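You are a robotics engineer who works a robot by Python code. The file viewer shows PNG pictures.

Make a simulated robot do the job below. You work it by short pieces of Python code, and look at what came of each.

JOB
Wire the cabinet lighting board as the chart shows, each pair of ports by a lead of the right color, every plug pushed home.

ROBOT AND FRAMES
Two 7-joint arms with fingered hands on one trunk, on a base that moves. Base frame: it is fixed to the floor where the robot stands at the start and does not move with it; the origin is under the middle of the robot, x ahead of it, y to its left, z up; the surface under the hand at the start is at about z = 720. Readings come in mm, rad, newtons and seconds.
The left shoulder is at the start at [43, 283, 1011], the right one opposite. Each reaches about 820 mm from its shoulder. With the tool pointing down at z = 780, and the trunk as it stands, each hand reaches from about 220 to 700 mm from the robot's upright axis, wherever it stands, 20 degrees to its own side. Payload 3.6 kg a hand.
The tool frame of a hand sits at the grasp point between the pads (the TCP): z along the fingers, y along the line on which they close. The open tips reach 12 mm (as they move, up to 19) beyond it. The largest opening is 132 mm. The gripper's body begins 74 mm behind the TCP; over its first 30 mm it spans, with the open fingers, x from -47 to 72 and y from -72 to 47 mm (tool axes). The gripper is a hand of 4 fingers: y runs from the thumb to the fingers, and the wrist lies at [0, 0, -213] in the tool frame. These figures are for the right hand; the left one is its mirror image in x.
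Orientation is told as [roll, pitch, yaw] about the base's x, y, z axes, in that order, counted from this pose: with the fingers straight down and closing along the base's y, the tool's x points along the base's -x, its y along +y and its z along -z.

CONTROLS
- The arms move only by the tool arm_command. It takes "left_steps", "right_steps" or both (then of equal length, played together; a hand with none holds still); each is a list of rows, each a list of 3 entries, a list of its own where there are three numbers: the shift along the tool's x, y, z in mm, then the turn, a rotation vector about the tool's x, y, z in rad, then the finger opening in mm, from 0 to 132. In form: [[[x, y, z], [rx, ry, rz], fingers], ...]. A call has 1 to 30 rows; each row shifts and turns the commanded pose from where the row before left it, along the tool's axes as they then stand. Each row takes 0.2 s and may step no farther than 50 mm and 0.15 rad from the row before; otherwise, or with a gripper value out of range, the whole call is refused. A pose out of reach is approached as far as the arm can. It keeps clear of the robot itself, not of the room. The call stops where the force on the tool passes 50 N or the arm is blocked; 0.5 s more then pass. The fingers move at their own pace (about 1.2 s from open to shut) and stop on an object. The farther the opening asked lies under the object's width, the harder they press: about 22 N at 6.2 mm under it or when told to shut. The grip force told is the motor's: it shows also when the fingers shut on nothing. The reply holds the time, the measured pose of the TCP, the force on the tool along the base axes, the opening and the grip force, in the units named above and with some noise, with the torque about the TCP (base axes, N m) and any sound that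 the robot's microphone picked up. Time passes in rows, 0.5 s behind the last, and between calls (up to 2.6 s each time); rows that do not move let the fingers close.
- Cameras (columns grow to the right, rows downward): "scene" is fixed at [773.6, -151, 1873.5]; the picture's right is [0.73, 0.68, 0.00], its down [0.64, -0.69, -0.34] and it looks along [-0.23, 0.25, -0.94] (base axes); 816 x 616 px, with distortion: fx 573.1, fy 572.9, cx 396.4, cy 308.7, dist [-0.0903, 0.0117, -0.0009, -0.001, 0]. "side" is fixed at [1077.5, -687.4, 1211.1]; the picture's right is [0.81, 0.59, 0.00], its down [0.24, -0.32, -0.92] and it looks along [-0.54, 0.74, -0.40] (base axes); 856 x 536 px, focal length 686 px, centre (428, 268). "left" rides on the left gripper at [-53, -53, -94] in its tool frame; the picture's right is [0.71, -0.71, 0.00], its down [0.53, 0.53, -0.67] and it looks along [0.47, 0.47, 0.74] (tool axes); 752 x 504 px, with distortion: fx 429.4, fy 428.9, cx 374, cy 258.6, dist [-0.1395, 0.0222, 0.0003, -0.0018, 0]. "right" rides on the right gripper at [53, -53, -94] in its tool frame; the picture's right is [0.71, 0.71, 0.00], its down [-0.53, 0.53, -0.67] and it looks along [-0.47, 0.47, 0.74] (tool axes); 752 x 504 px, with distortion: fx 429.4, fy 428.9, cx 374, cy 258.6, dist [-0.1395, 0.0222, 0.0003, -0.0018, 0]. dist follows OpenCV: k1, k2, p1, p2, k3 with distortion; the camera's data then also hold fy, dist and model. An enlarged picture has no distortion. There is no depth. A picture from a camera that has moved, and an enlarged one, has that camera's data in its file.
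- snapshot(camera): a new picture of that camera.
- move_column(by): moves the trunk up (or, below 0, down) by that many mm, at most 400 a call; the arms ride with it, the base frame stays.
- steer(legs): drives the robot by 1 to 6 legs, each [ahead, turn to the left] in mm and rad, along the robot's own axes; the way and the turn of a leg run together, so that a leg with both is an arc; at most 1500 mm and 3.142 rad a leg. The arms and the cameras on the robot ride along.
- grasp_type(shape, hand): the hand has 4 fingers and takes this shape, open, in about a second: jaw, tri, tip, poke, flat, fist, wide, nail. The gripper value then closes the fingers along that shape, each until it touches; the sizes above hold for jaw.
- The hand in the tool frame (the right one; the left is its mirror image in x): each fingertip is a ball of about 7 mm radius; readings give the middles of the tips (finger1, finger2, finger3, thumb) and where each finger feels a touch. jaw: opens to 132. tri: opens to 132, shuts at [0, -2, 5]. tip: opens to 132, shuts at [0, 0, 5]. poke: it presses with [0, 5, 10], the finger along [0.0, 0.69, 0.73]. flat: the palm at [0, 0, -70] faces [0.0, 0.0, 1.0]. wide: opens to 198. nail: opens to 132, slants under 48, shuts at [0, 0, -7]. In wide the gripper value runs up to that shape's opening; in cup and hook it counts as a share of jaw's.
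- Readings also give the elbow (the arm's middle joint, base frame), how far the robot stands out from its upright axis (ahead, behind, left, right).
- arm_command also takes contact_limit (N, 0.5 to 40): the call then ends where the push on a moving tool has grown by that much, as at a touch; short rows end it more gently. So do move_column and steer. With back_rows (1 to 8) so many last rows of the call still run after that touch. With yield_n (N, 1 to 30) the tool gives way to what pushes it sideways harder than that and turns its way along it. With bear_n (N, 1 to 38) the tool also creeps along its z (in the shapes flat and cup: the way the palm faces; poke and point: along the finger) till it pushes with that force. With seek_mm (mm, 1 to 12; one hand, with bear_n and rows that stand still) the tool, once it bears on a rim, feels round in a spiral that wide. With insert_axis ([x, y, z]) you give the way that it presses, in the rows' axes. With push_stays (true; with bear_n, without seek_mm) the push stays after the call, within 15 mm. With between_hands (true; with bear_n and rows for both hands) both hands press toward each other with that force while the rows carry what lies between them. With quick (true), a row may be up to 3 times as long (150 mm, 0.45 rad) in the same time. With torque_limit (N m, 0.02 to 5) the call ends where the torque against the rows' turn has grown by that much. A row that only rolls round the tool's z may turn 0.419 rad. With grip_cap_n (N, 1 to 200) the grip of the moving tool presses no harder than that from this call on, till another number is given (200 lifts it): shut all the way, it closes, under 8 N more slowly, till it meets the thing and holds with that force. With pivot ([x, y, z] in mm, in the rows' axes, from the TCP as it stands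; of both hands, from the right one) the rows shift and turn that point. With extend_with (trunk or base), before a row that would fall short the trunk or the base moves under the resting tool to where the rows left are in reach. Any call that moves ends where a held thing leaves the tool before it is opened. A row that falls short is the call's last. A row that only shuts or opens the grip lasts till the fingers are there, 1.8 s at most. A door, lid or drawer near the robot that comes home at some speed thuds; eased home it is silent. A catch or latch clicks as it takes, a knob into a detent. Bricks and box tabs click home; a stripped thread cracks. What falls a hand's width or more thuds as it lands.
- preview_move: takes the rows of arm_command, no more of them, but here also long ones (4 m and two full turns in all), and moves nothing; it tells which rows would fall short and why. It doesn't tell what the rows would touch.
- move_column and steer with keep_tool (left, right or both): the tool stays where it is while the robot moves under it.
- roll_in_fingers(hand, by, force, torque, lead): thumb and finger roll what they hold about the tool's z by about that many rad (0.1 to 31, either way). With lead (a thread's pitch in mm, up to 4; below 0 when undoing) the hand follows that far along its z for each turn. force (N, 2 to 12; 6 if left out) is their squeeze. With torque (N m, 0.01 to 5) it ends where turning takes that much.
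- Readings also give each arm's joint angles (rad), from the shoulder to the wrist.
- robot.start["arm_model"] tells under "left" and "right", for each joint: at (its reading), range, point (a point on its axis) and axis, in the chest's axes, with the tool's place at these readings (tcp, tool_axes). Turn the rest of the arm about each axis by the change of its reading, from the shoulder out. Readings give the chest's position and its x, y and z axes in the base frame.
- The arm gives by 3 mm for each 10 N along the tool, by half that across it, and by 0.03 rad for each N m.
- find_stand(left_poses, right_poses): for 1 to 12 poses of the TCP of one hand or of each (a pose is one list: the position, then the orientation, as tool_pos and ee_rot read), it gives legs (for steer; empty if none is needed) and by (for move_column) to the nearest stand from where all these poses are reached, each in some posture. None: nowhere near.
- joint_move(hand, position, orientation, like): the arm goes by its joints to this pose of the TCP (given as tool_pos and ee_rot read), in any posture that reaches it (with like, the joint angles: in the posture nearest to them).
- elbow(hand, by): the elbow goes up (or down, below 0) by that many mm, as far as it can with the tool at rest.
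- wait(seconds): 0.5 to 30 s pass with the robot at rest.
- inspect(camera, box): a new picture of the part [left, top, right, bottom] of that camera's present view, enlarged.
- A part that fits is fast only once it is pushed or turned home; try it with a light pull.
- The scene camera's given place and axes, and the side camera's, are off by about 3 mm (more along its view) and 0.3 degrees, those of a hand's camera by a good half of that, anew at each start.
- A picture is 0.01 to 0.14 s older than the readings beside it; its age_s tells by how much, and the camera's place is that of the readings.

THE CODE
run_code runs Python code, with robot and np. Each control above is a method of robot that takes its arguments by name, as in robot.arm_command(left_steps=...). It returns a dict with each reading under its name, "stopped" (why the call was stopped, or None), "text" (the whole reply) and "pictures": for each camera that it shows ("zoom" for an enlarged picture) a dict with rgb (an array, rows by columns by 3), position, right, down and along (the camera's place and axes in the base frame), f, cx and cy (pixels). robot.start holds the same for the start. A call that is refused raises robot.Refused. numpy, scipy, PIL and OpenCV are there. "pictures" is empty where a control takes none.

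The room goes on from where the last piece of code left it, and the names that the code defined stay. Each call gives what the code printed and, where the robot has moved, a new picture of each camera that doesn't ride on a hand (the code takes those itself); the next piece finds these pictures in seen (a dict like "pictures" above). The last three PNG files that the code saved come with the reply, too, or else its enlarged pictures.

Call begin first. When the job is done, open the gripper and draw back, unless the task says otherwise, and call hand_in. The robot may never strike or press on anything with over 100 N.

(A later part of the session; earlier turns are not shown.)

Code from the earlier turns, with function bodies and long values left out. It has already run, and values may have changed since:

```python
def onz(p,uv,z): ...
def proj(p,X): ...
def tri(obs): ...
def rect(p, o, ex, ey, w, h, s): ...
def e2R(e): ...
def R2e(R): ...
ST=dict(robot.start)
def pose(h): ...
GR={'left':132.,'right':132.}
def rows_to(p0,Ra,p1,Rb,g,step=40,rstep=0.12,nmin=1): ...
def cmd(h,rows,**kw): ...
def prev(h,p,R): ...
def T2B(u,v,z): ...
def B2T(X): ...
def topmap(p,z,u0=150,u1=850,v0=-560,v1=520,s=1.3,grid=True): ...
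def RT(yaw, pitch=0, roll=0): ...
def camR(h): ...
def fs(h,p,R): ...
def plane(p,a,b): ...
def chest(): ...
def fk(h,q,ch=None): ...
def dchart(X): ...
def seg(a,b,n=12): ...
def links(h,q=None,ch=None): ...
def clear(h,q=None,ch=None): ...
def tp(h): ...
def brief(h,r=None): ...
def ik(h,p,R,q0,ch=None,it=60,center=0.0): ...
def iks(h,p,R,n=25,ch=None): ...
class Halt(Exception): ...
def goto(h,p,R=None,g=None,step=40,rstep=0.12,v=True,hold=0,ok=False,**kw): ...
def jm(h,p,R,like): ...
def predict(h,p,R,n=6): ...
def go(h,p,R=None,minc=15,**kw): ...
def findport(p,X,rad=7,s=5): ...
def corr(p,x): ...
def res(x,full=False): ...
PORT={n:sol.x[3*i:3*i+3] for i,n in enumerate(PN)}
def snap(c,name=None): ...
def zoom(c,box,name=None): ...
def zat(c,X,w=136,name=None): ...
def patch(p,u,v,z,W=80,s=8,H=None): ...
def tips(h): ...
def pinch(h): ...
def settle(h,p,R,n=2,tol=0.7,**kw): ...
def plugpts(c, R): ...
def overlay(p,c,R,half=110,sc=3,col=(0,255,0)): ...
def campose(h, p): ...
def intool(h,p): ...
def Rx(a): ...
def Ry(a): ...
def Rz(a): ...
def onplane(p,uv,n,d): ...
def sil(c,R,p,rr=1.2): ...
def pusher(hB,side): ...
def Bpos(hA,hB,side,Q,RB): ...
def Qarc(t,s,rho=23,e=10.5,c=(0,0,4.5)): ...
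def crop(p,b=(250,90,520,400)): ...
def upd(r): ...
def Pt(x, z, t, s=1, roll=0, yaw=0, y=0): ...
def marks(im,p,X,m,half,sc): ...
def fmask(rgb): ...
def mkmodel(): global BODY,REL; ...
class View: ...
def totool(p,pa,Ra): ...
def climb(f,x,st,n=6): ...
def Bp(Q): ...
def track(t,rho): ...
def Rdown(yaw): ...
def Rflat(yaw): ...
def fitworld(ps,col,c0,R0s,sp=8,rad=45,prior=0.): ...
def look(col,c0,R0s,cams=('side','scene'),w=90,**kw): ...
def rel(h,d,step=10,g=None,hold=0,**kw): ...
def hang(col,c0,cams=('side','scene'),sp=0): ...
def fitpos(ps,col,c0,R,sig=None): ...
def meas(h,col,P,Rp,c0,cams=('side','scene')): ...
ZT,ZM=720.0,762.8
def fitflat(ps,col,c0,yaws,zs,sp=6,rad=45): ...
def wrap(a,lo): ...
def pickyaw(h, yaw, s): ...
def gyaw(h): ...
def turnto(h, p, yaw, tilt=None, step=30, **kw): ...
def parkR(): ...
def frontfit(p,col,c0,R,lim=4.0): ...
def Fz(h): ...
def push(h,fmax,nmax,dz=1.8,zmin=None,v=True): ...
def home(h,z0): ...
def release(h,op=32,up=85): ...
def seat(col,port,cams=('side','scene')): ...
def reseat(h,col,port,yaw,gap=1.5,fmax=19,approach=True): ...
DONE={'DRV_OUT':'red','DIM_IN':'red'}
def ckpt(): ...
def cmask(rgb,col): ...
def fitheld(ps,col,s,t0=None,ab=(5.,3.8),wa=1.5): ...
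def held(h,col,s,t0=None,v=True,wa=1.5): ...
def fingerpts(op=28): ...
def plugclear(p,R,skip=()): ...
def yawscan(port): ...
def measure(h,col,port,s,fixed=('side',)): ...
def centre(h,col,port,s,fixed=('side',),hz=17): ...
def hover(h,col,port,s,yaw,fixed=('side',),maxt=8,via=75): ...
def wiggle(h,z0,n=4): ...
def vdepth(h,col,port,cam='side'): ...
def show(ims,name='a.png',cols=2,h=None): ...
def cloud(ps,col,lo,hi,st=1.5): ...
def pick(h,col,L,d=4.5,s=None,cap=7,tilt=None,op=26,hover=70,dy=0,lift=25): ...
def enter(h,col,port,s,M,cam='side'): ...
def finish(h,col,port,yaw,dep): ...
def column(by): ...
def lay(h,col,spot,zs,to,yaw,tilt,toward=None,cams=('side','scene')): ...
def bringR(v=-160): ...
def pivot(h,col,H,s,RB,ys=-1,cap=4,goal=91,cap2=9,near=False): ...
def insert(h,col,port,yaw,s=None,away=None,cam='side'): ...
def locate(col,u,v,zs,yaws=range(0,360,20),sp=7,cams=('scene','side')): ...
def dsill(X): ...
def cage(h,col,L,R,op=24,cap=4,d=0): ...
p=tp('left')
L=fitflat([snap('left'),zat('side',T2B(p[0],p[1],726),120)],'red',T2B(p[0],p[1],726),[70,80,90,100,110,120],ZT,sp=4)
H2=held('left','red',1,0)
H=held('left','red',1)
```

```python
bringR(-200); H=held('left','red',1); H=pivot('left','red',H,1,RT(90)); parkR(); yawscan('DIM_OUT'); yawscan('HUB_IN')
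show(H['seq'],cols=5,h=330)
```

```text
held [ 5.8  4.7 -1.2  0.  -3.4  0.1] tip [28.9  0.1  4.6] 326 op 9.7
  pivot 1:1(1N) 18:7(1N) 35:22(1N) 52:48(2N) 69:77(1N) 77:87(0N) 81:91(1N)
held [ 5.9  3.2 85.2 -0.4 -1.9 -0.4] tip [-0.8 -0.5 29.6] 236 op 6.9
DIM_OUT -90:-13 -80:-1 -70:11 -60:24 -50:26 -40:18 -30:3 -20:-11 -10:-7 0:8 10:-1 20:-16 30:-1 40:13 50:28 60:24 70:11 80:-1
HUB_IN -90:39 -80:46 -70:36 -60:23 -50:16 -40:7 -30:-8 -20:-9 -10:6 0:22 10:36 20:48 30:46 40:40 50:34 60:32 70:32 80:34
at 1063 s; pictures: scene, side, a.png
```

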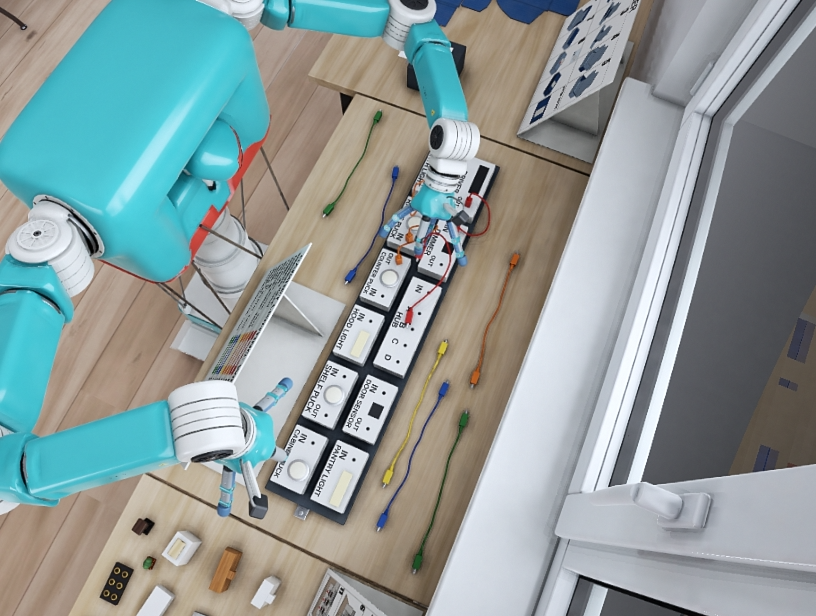

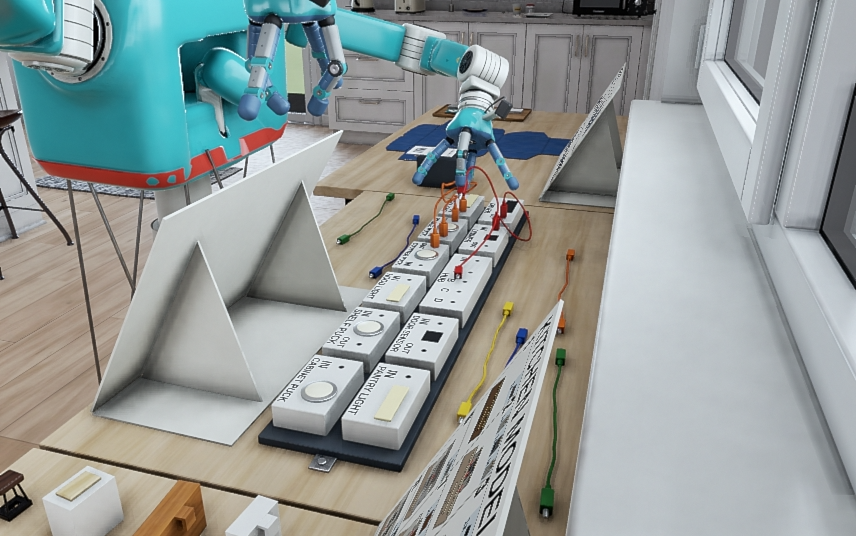

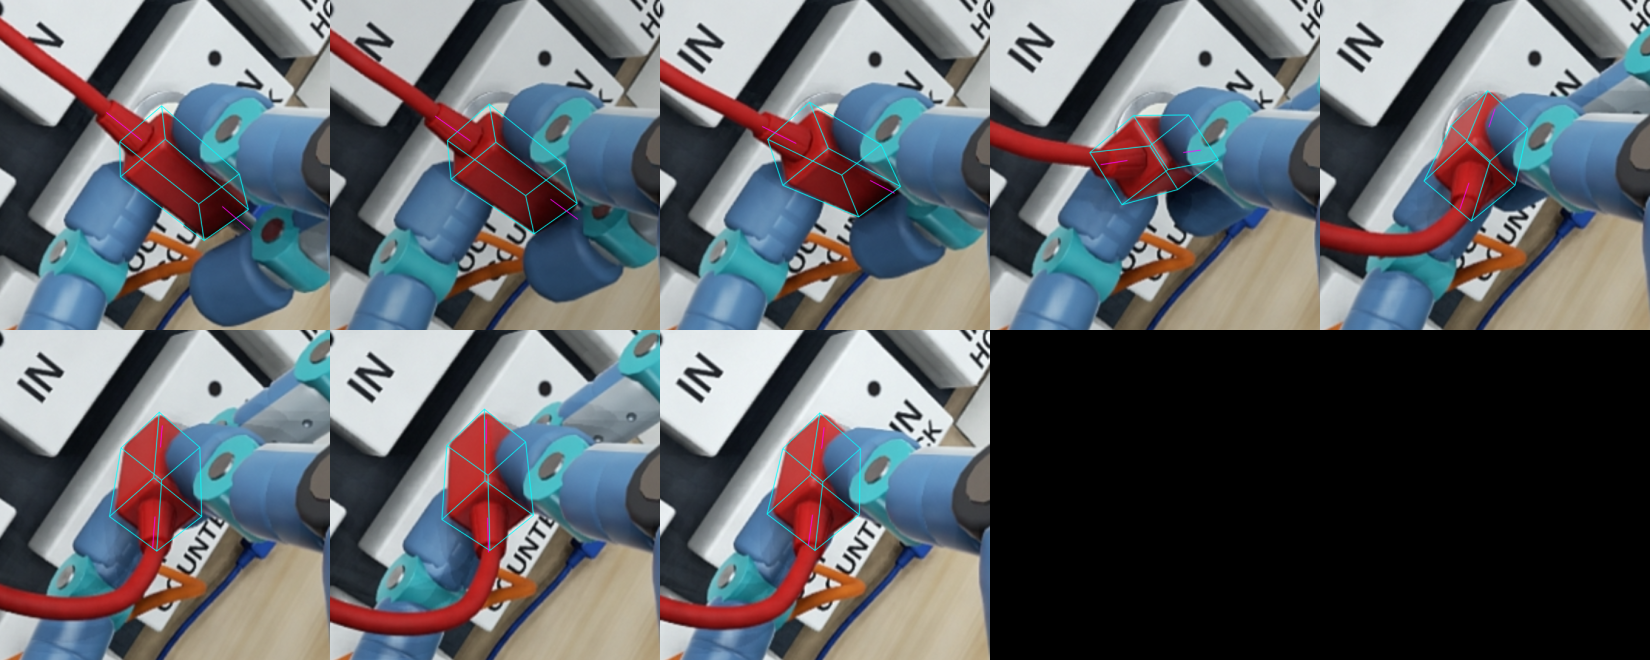

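```python
ims=insert('left','red','DIM_OUT',-50,away=T2B(450,280,960))
show(ims,cols=3,h=400)
```

```text
e [-2.3 -0.2 16.2] | pose [-1.7  1.  16.8] hand 0.1 side [-1.1 -1. ] 0.99 0.00 | [ 7.1  2.7 84.9] ax [-1.  1.]
  e [-0.9 -0.2 16.1] | pose [ 0.1  0.8 16.3] hand -0.4 side [-1.4 -0.3] 0.99 0.00 | [ 7.1  2.7 85.1] ax [-1.  1.]
  e [ 0.3  0.5 16.6] | pose [ 1.1  1.3 16.4] hand -0.4 side [-1.3  0.2] 0.99 0.00 | [ 7.1  2.7 84.9] ax [-1.  1.]
  push 32.7/0.0 31.5/0.2 29.7/-0.6 29.4/2.0 29.4/3.8 25.8/3.4 26.2/4.4 26.0/5.6 24.9/7.4 F [1.2 1.4 7.4] T [0.03, 0.03, 0.01]
  seen depth 4.2 lateral 2.1 fit 0.95 0.01
  push 24.6/9.2 F [-0.3  1.4  9.2] T [0.03, 0.03, 0.02]
  seen depth 4.4 lateral 2.1 fit 0.94 0.01
  regrip [ 0.7  0.9 28.8] [0.2 2.1 5.7] [-0.5  0.8 -0.1]
  push 28.0/2.5 27.3/5.1 27.3/7.2 26.9/10.1 25.2/11.0 26.9/14.0 26.6/16.2 25.4/18.0 24.9/21.7 F [-1.2  1.  21.7] T [0.08, 0.0, -0.05]
DIM_OUT red gap 4.5 yaw 37 score 713
at 1104 s; pictures: scene, side, a.png
```

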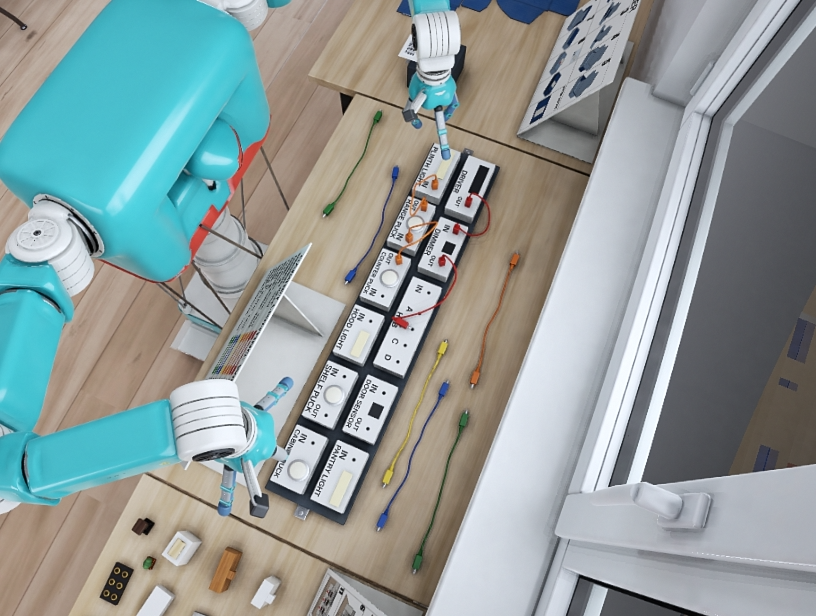

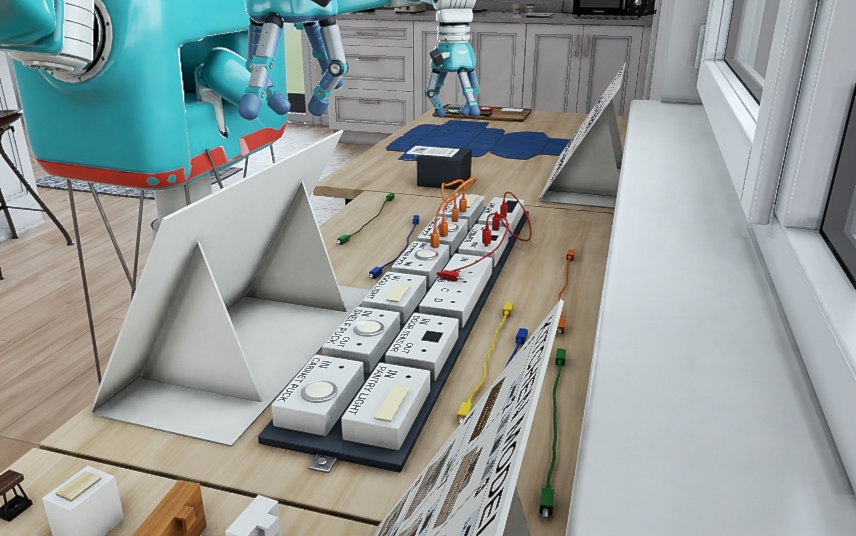

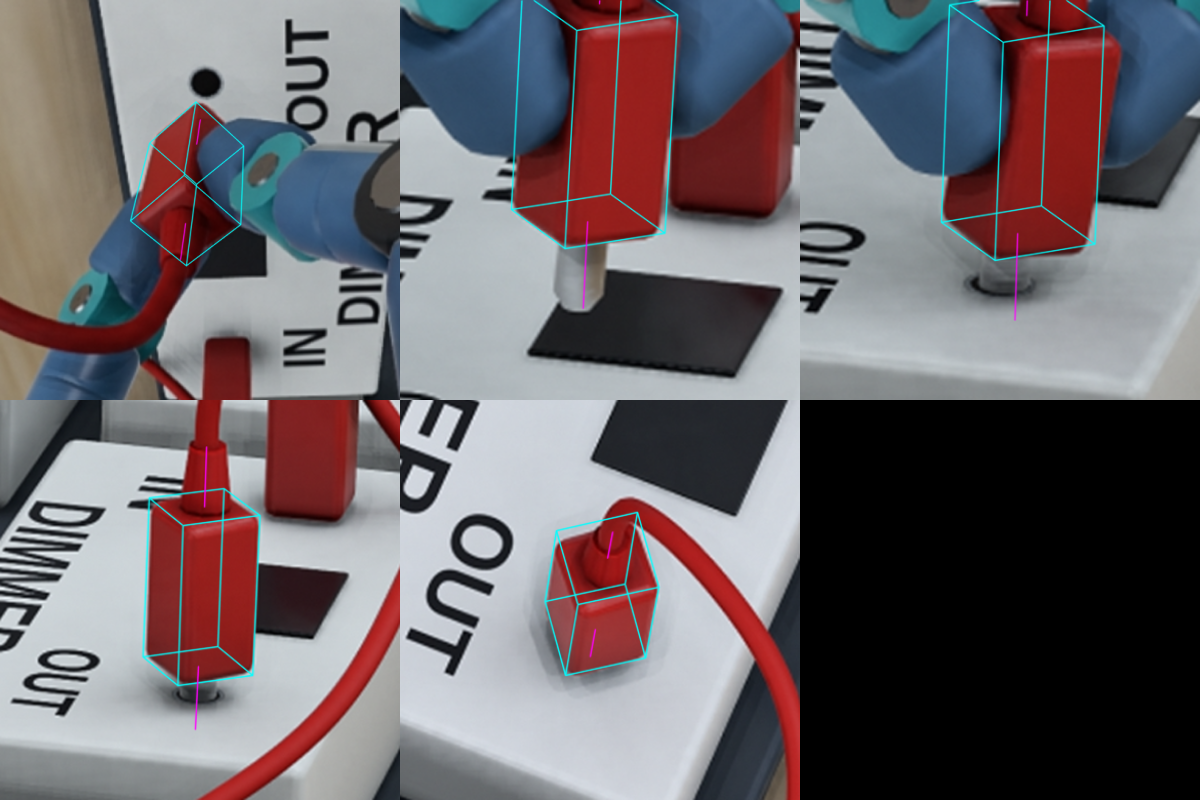

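```python
h='left';P=PORT['DIM_OUT'];GR[h]=28
turnto(h,P+[0,0,95],-53)
go(h,P+[0,0,36],RT(-53),step=10,hold=1,v=False,minc=3)
rel(h,P+[0,0,27]-pose(h)[0],step=4,hold=2)
i0=zat('side',P+[0,0,15],60);j0=snap(h)
cmd(h,[[[0,0,0],[0,0,0],0]]*3,grip_cap_n=200);upd(robot.wait(seconds=1)); print('regrip',tp(h)-B2T(P),pinch(h),B2T(ST[h+'_contact_force']),ST[h+'_torque'],ST[h+'_opening'],ST[h+'_grasp_force'])
i1=zat('side',P+[0,0,15],60);j1=snap(h)
show([i0,i1,j0,j1],cols=2,h=450)
```

```text
regrip [-0.2 -0.8 26.1] [0.2 1.7 5. ] [ 0.7  0.6 -0.4] [0.03, -0.01, -0.01] 7.7 22.1
at 1112 s; pictures: scene, side, a.png
```

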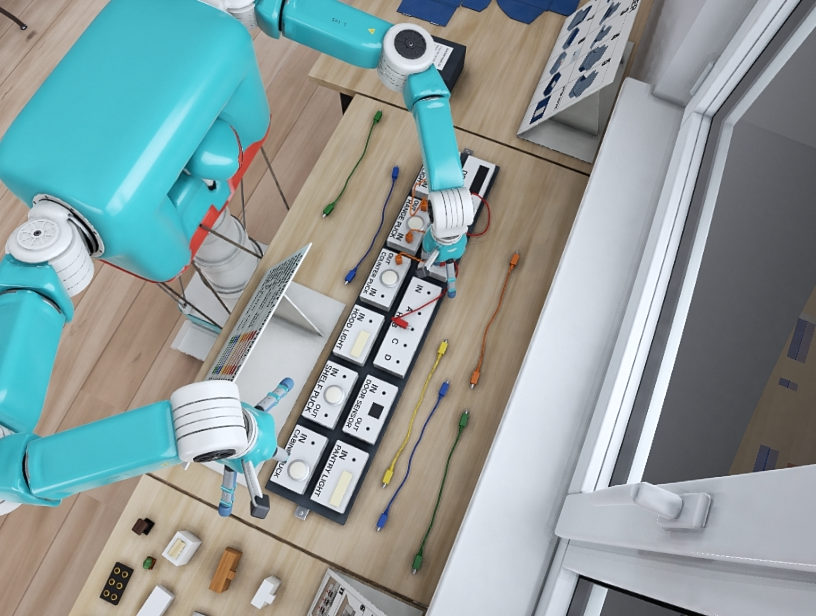

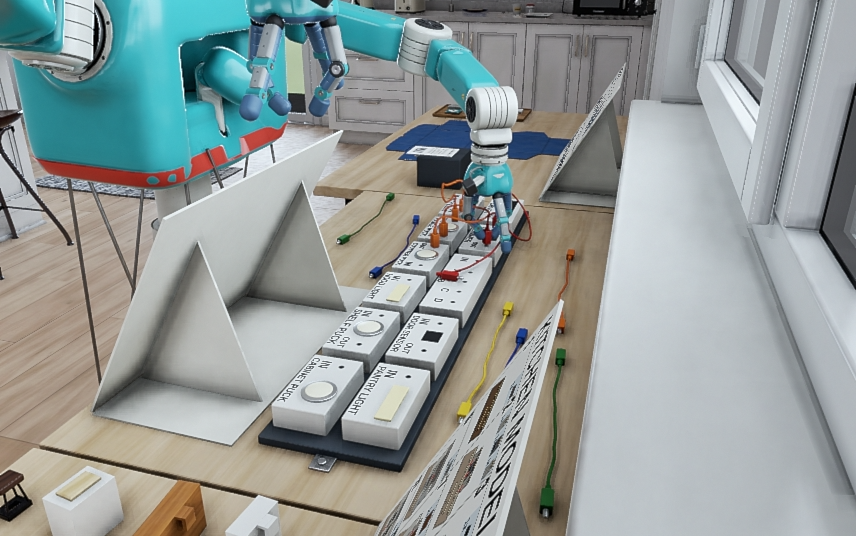

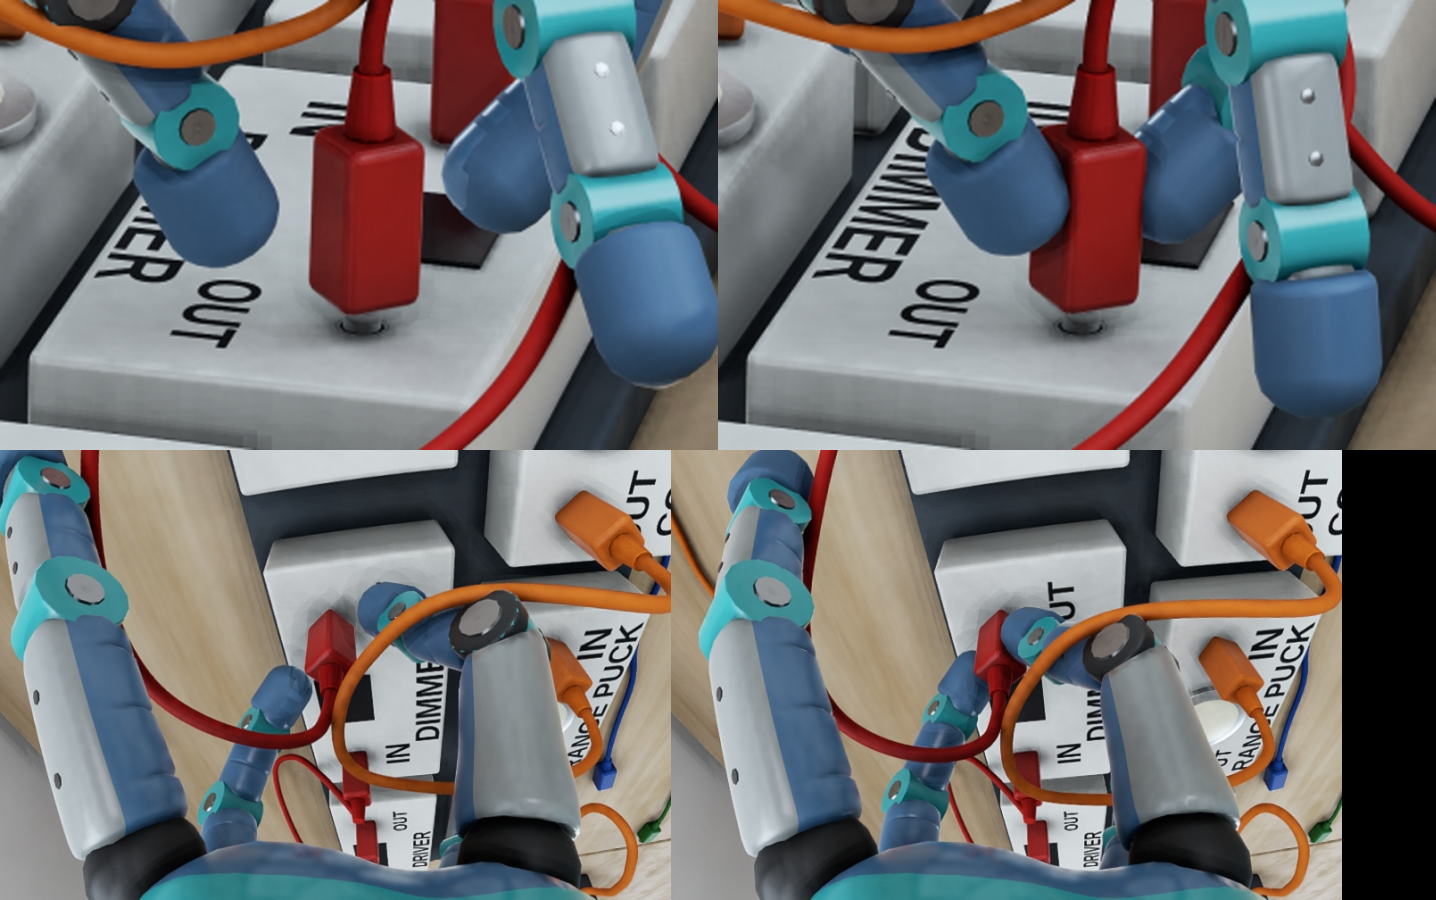

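```python
ims=[]
for f in (8,14,19):
    push(h,f,8,dz=1.9);ims.append(zat('side',P+[0,0,15],60));print(pinch(h),ST[h+'_opening'],ST.get('sound'),ST[h+'_touch'])
show(ims,cols=3,h=400)
```

```text
push 25.8/2.0 26.8/4.2 26.3/7.9 24.6/10.5 F [ 0.6  0.7 10.5] T [0.0, 0.0, 0.0]
[0.2 1.9 4.7] 7.5 None [None, [-0.3, 7.9, 3.8], None, [-0.3, -4.7, 5.0]]
  push 24.4/12.8 20.9/8.9 20.5/11.5 19.7/16.1 F [-0.9  0.5 16.1] T [0.01, 0.01, 0.02]
[-0.1  1.2  4.7] 8.0 None [None, [0.1, 7.2, 5.2], None, [-0.5, -5.9, 4.5]]
  push 19.6/17.3 19.3/18.3 19.4/23.2 F [-1.7  3.  23.2] T [0.04, 0.0, 0.02]
[-0.1  1.2  4.7] 8.2 None [None, [-0.1, 8.3, 4.2], None, [0.3, -4.8, 3.7]]
at 1124 s; pictures: scene, side, a.png
```

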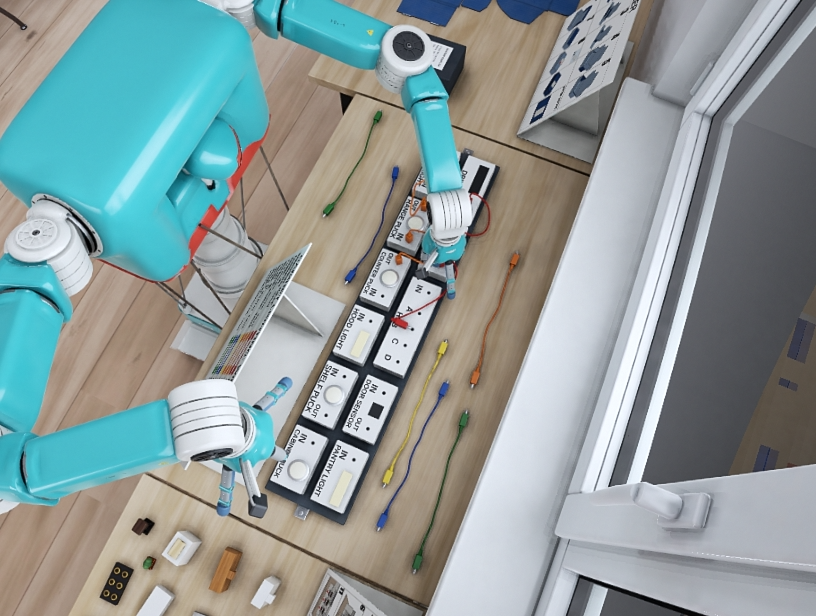

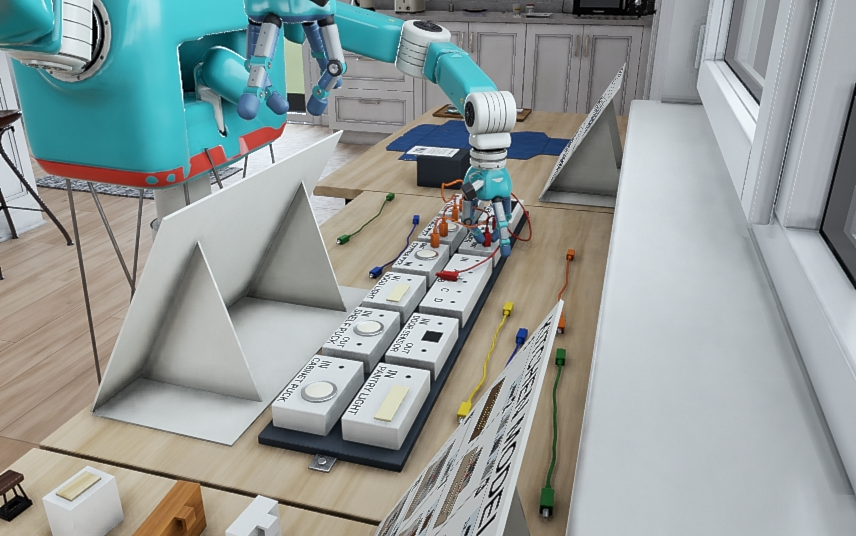

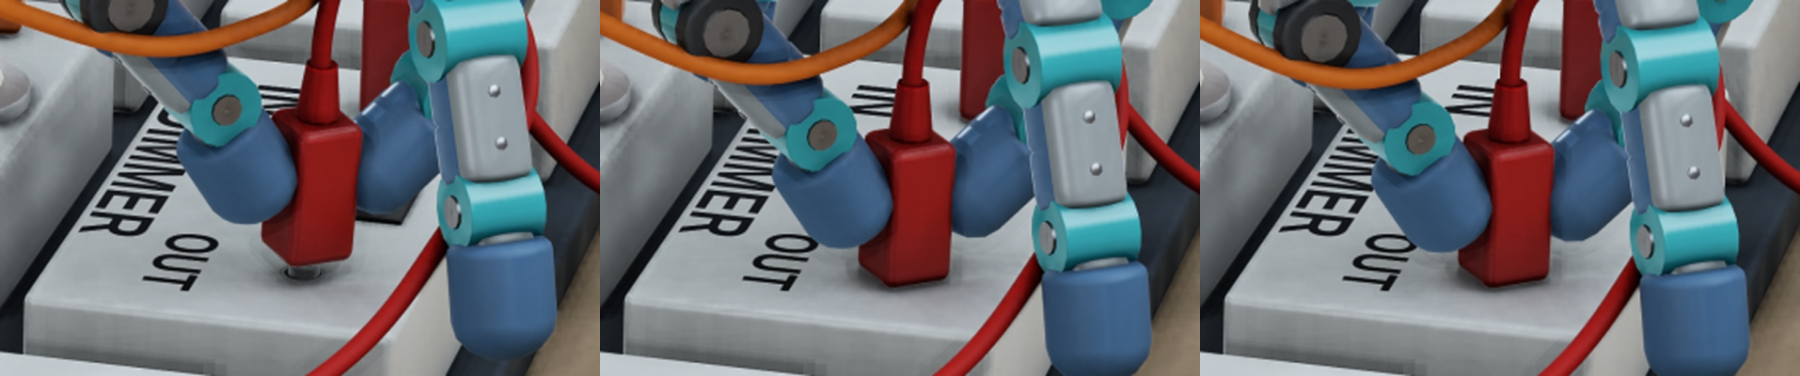

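```python
release(h,up=110);go(h,T2B(450,280,960),None,v=False)
ims=[]
for n in('DIM_OUT','CNT_OUT','RNG_IN'): ims+=seat(DONE[n],n)[1]
L=locate('red',533,-50,ZM)
show(ims+L['ims'],cols=4,h=400)
```

```text
DIM_OUT red gap -0.1 yaw 37 score 719
CNT_OUT orange gap 1.4 yaw 46 score 616
RNG_IN orange gap 0.5 yaw 65 score 695
flat [538.2 -66.4 769. ] yaw -2.9 872
  clear [(-20, 75), (-10, 88), (0, 82), (10, 77), (20, 74)]
at 1131 s; pictures: scene, side, a.png
```

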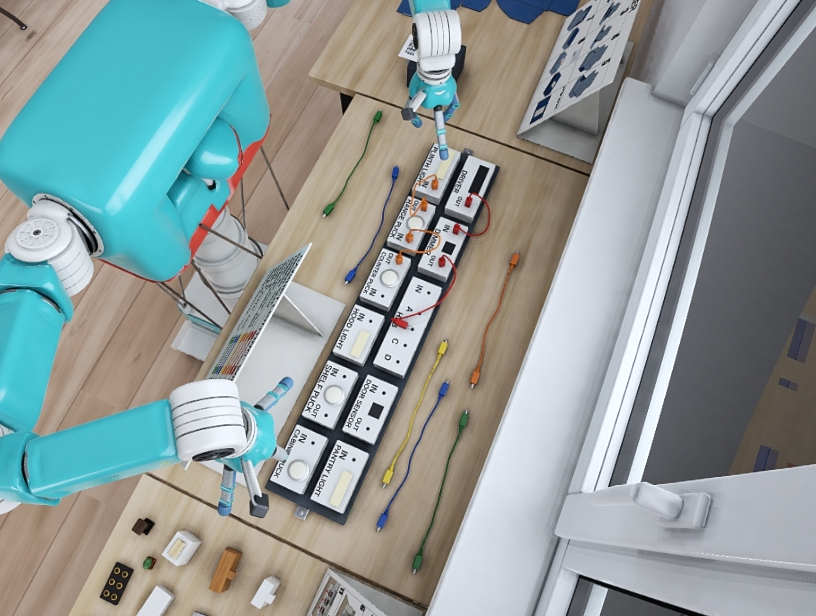

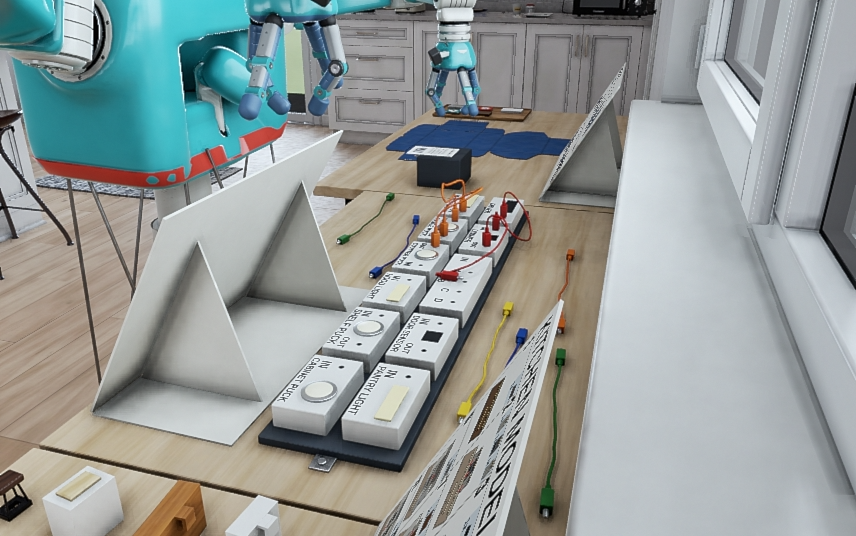

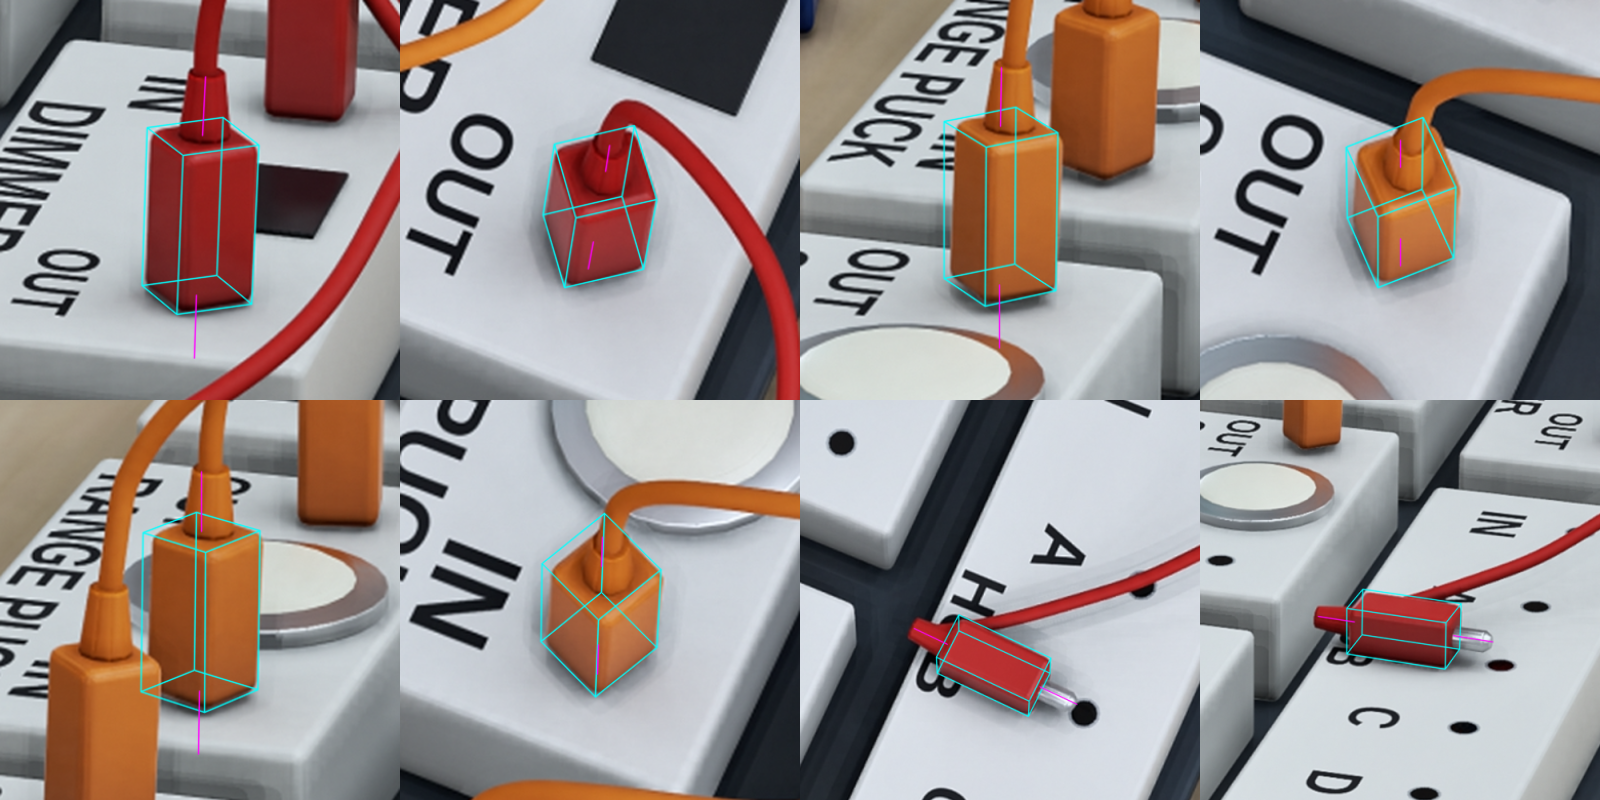

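```python
go('right',T2B(460,-420,1170),None,v=False);column(-80)
h='left'
turnto(h,T2B(470,120,960),90);brief(h)
y=pickyaw(h,L['yaw'],1);print(y,predict(h,L['c']+[0,0,60],RT(y)))
turnto(h,T2B(510,-20,900),y);brief(h)
H=pick(h,'red',L,d=-4.5,op=20,hover=50,lift=5)
show(H['ims']+[snap(h)],cols=3,h=400)
```

```text
column None [  52.   -16.1 1047.4] {'upper': (165, 524), 'fore': (180, 424), 'hand': (126, 313), 'cam': (242, 329)} {'upper': (366, 450), 'fore': (318, 310), 'hand': (299, 279), 'cam': (239, 318)}
l [469.1 121.7 962.1] rpy [-0.4 -0.3 90. ] F [ 0.1 -0.5  0.7] op 32.1 gf 0.0 clr 158 250 q [ 1.7  0.9 -1.1  1.8 -1.4  1.7  1.3]  
177.14258422653688 ([107, 190], np.float64(0.00025495500326764355), array([ 1.7,  0.2, -1.3,  1. , -1.5,  1.5,  2.7]))
l [510.5 -19.9 900.2] rpy [  0.1  -0.3 177.3] F [ 0.4 -0.3  0.4] op 32.1 gf 0.1 clr 96 219 q [ 1.7  0.4 -1.3  1.3 -1.4  1.6  2.8]  
  clearance to plugs 85
flat [538.2 -68.2 769. ] yaw -3.1 427
flat [539.1 -67.2 769. ] yaw -2.6 440
  touch at 14.8 held [-5.8  5.  12.3  0.1 -3.4 -1.5] tip [15.7 -0.5  9.1] 373 op 6.0
at 1151 s; pictures: scene, side, a.png
```

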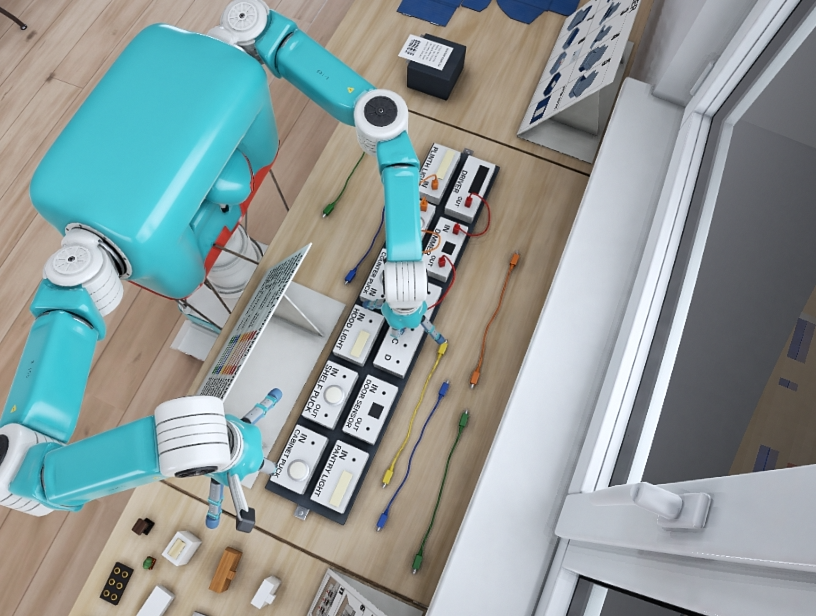

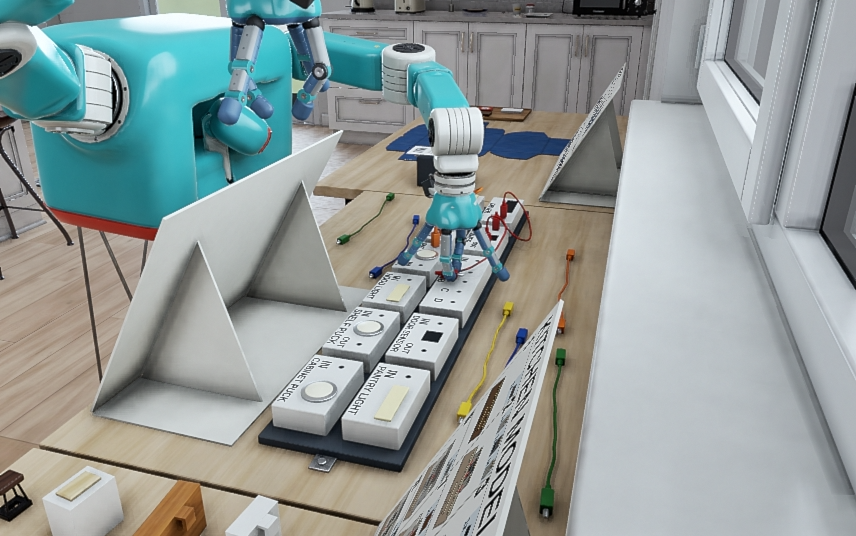

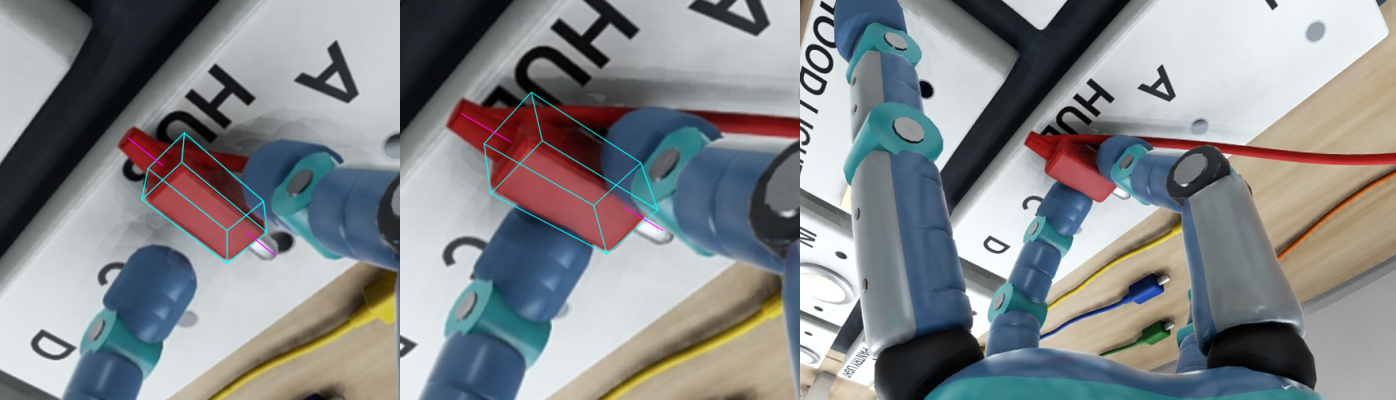

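```python
z=tp(h)[2]
go(h,T2B(548,-85,z),RT(100),step=4,rstep=0.07,hold=1)
i0=snap(h)
cmd(h,[[(pose(h)[1].T@np.array([0,0,-1.1])).tolist(),[0,0,0],0]]*8,contact_limit=2.0);print(tp(h)[2]-ZM)
rel(h,[0,0,0.7]);cmd(h,[[[0,0,0],[0,0,0],20]]*3);rel(h,[0,0,30],step=6,hold=1)
p=tp(h);c=T2B(p[0],p[1]+5,769)
L=fitflat([snap(h),zat('side',c,120)],'red',c,[-110,-95,-80,-65,-50],ZM,sp=4)
show([i0,snap(h)]+L['ims'],cols=2,h=450)
```

```text
l [547.4 -83.8 783.7] rpy [ 0.  -0.3 99.9] F [ 0.6  0.1 -0.2] op 6.0 gf 7.0 clr 88 157 q [ 1.6  0.  -1.4  0.8 -1.5  1.4  1.2]  
14.700000000000045
flat [545.4 -79.1 769. ] yaw -72.1 465
at 1161 s; pictures: scene, side, a.png
```

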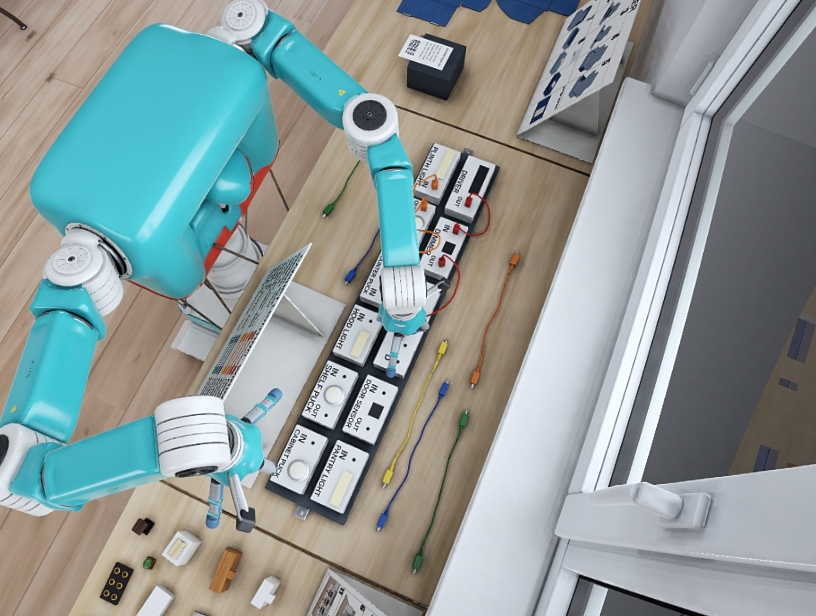

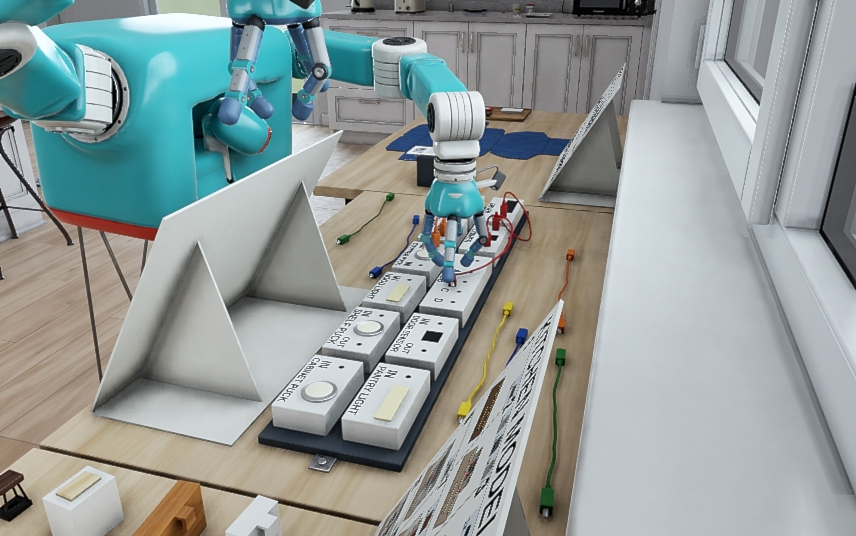

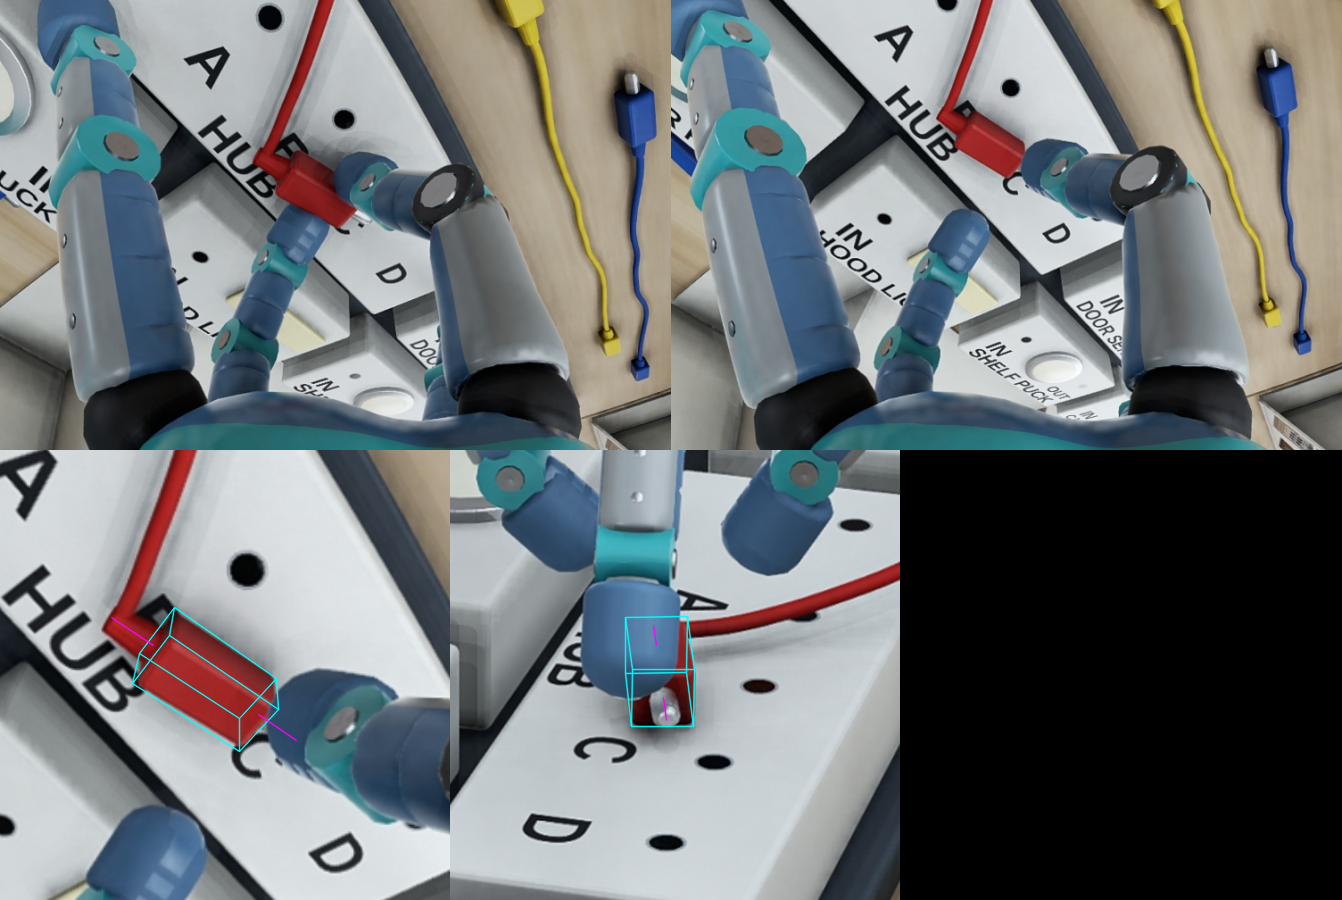

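```python
H=pick(h,'red',L,d=5.5,op=22,hover=35,lift=20)
go(h,T2B(535,-40,815),None,step=10);column(80)
turnto(h,T2B(530,45,895),0,Rx(40),step=20);brief(h)
H2=held(h,'red',1)
show(H['ims']+[snap(h),zat('side',T2B(540,20,850),220)],cols=2,h=450)
```

```text
clearance to plugs 39
flat [545.8 -79.8 769. ] yaw -71.0 383
flat [545.6 -78.9 769. ] yaw -71.2 398
  touch at 11.3 held [ 5.4  3.9  1.6  0.2 -1.  -0.1] tip [28.2  0.2  5.2] 321 op 9.6
l [534.3 -39.5 816.8] rpy [  0.3  -0.1 108.9] F [ 0.1 -0.6  0. ] op 9.6 gf 7.1 clr 117 181 q [ 1.7  0.3 -1.4  1.1 -1.5  1.5  1.5]  
column None [  44.   -15.  1125.7] {'upper': (228, 559), 'fore': (250, 483), 'hand': (194, 356), 'cam': (308, 386)} {'upper': (256, 372), 'fore': (154, 239), 'hand': (118, 193), 'cam': (203, 186)}
l [529.4  45.1 895.8] rpy [-40.2  -0.3   0.1] F [-0.   0.8 -1. ] op 9.6 gf 6.4 clr 167 173 q [ 1.2  0.8 -1.1  1.6 -1.4  1.  -0.7]  
held [ 5.2  3.7  1.   0.5 -1.9 -0.1] tip [28.1  0.5  4.7] 319 op 9.6
at 1177 s; pictures: scene, side, a.png
```

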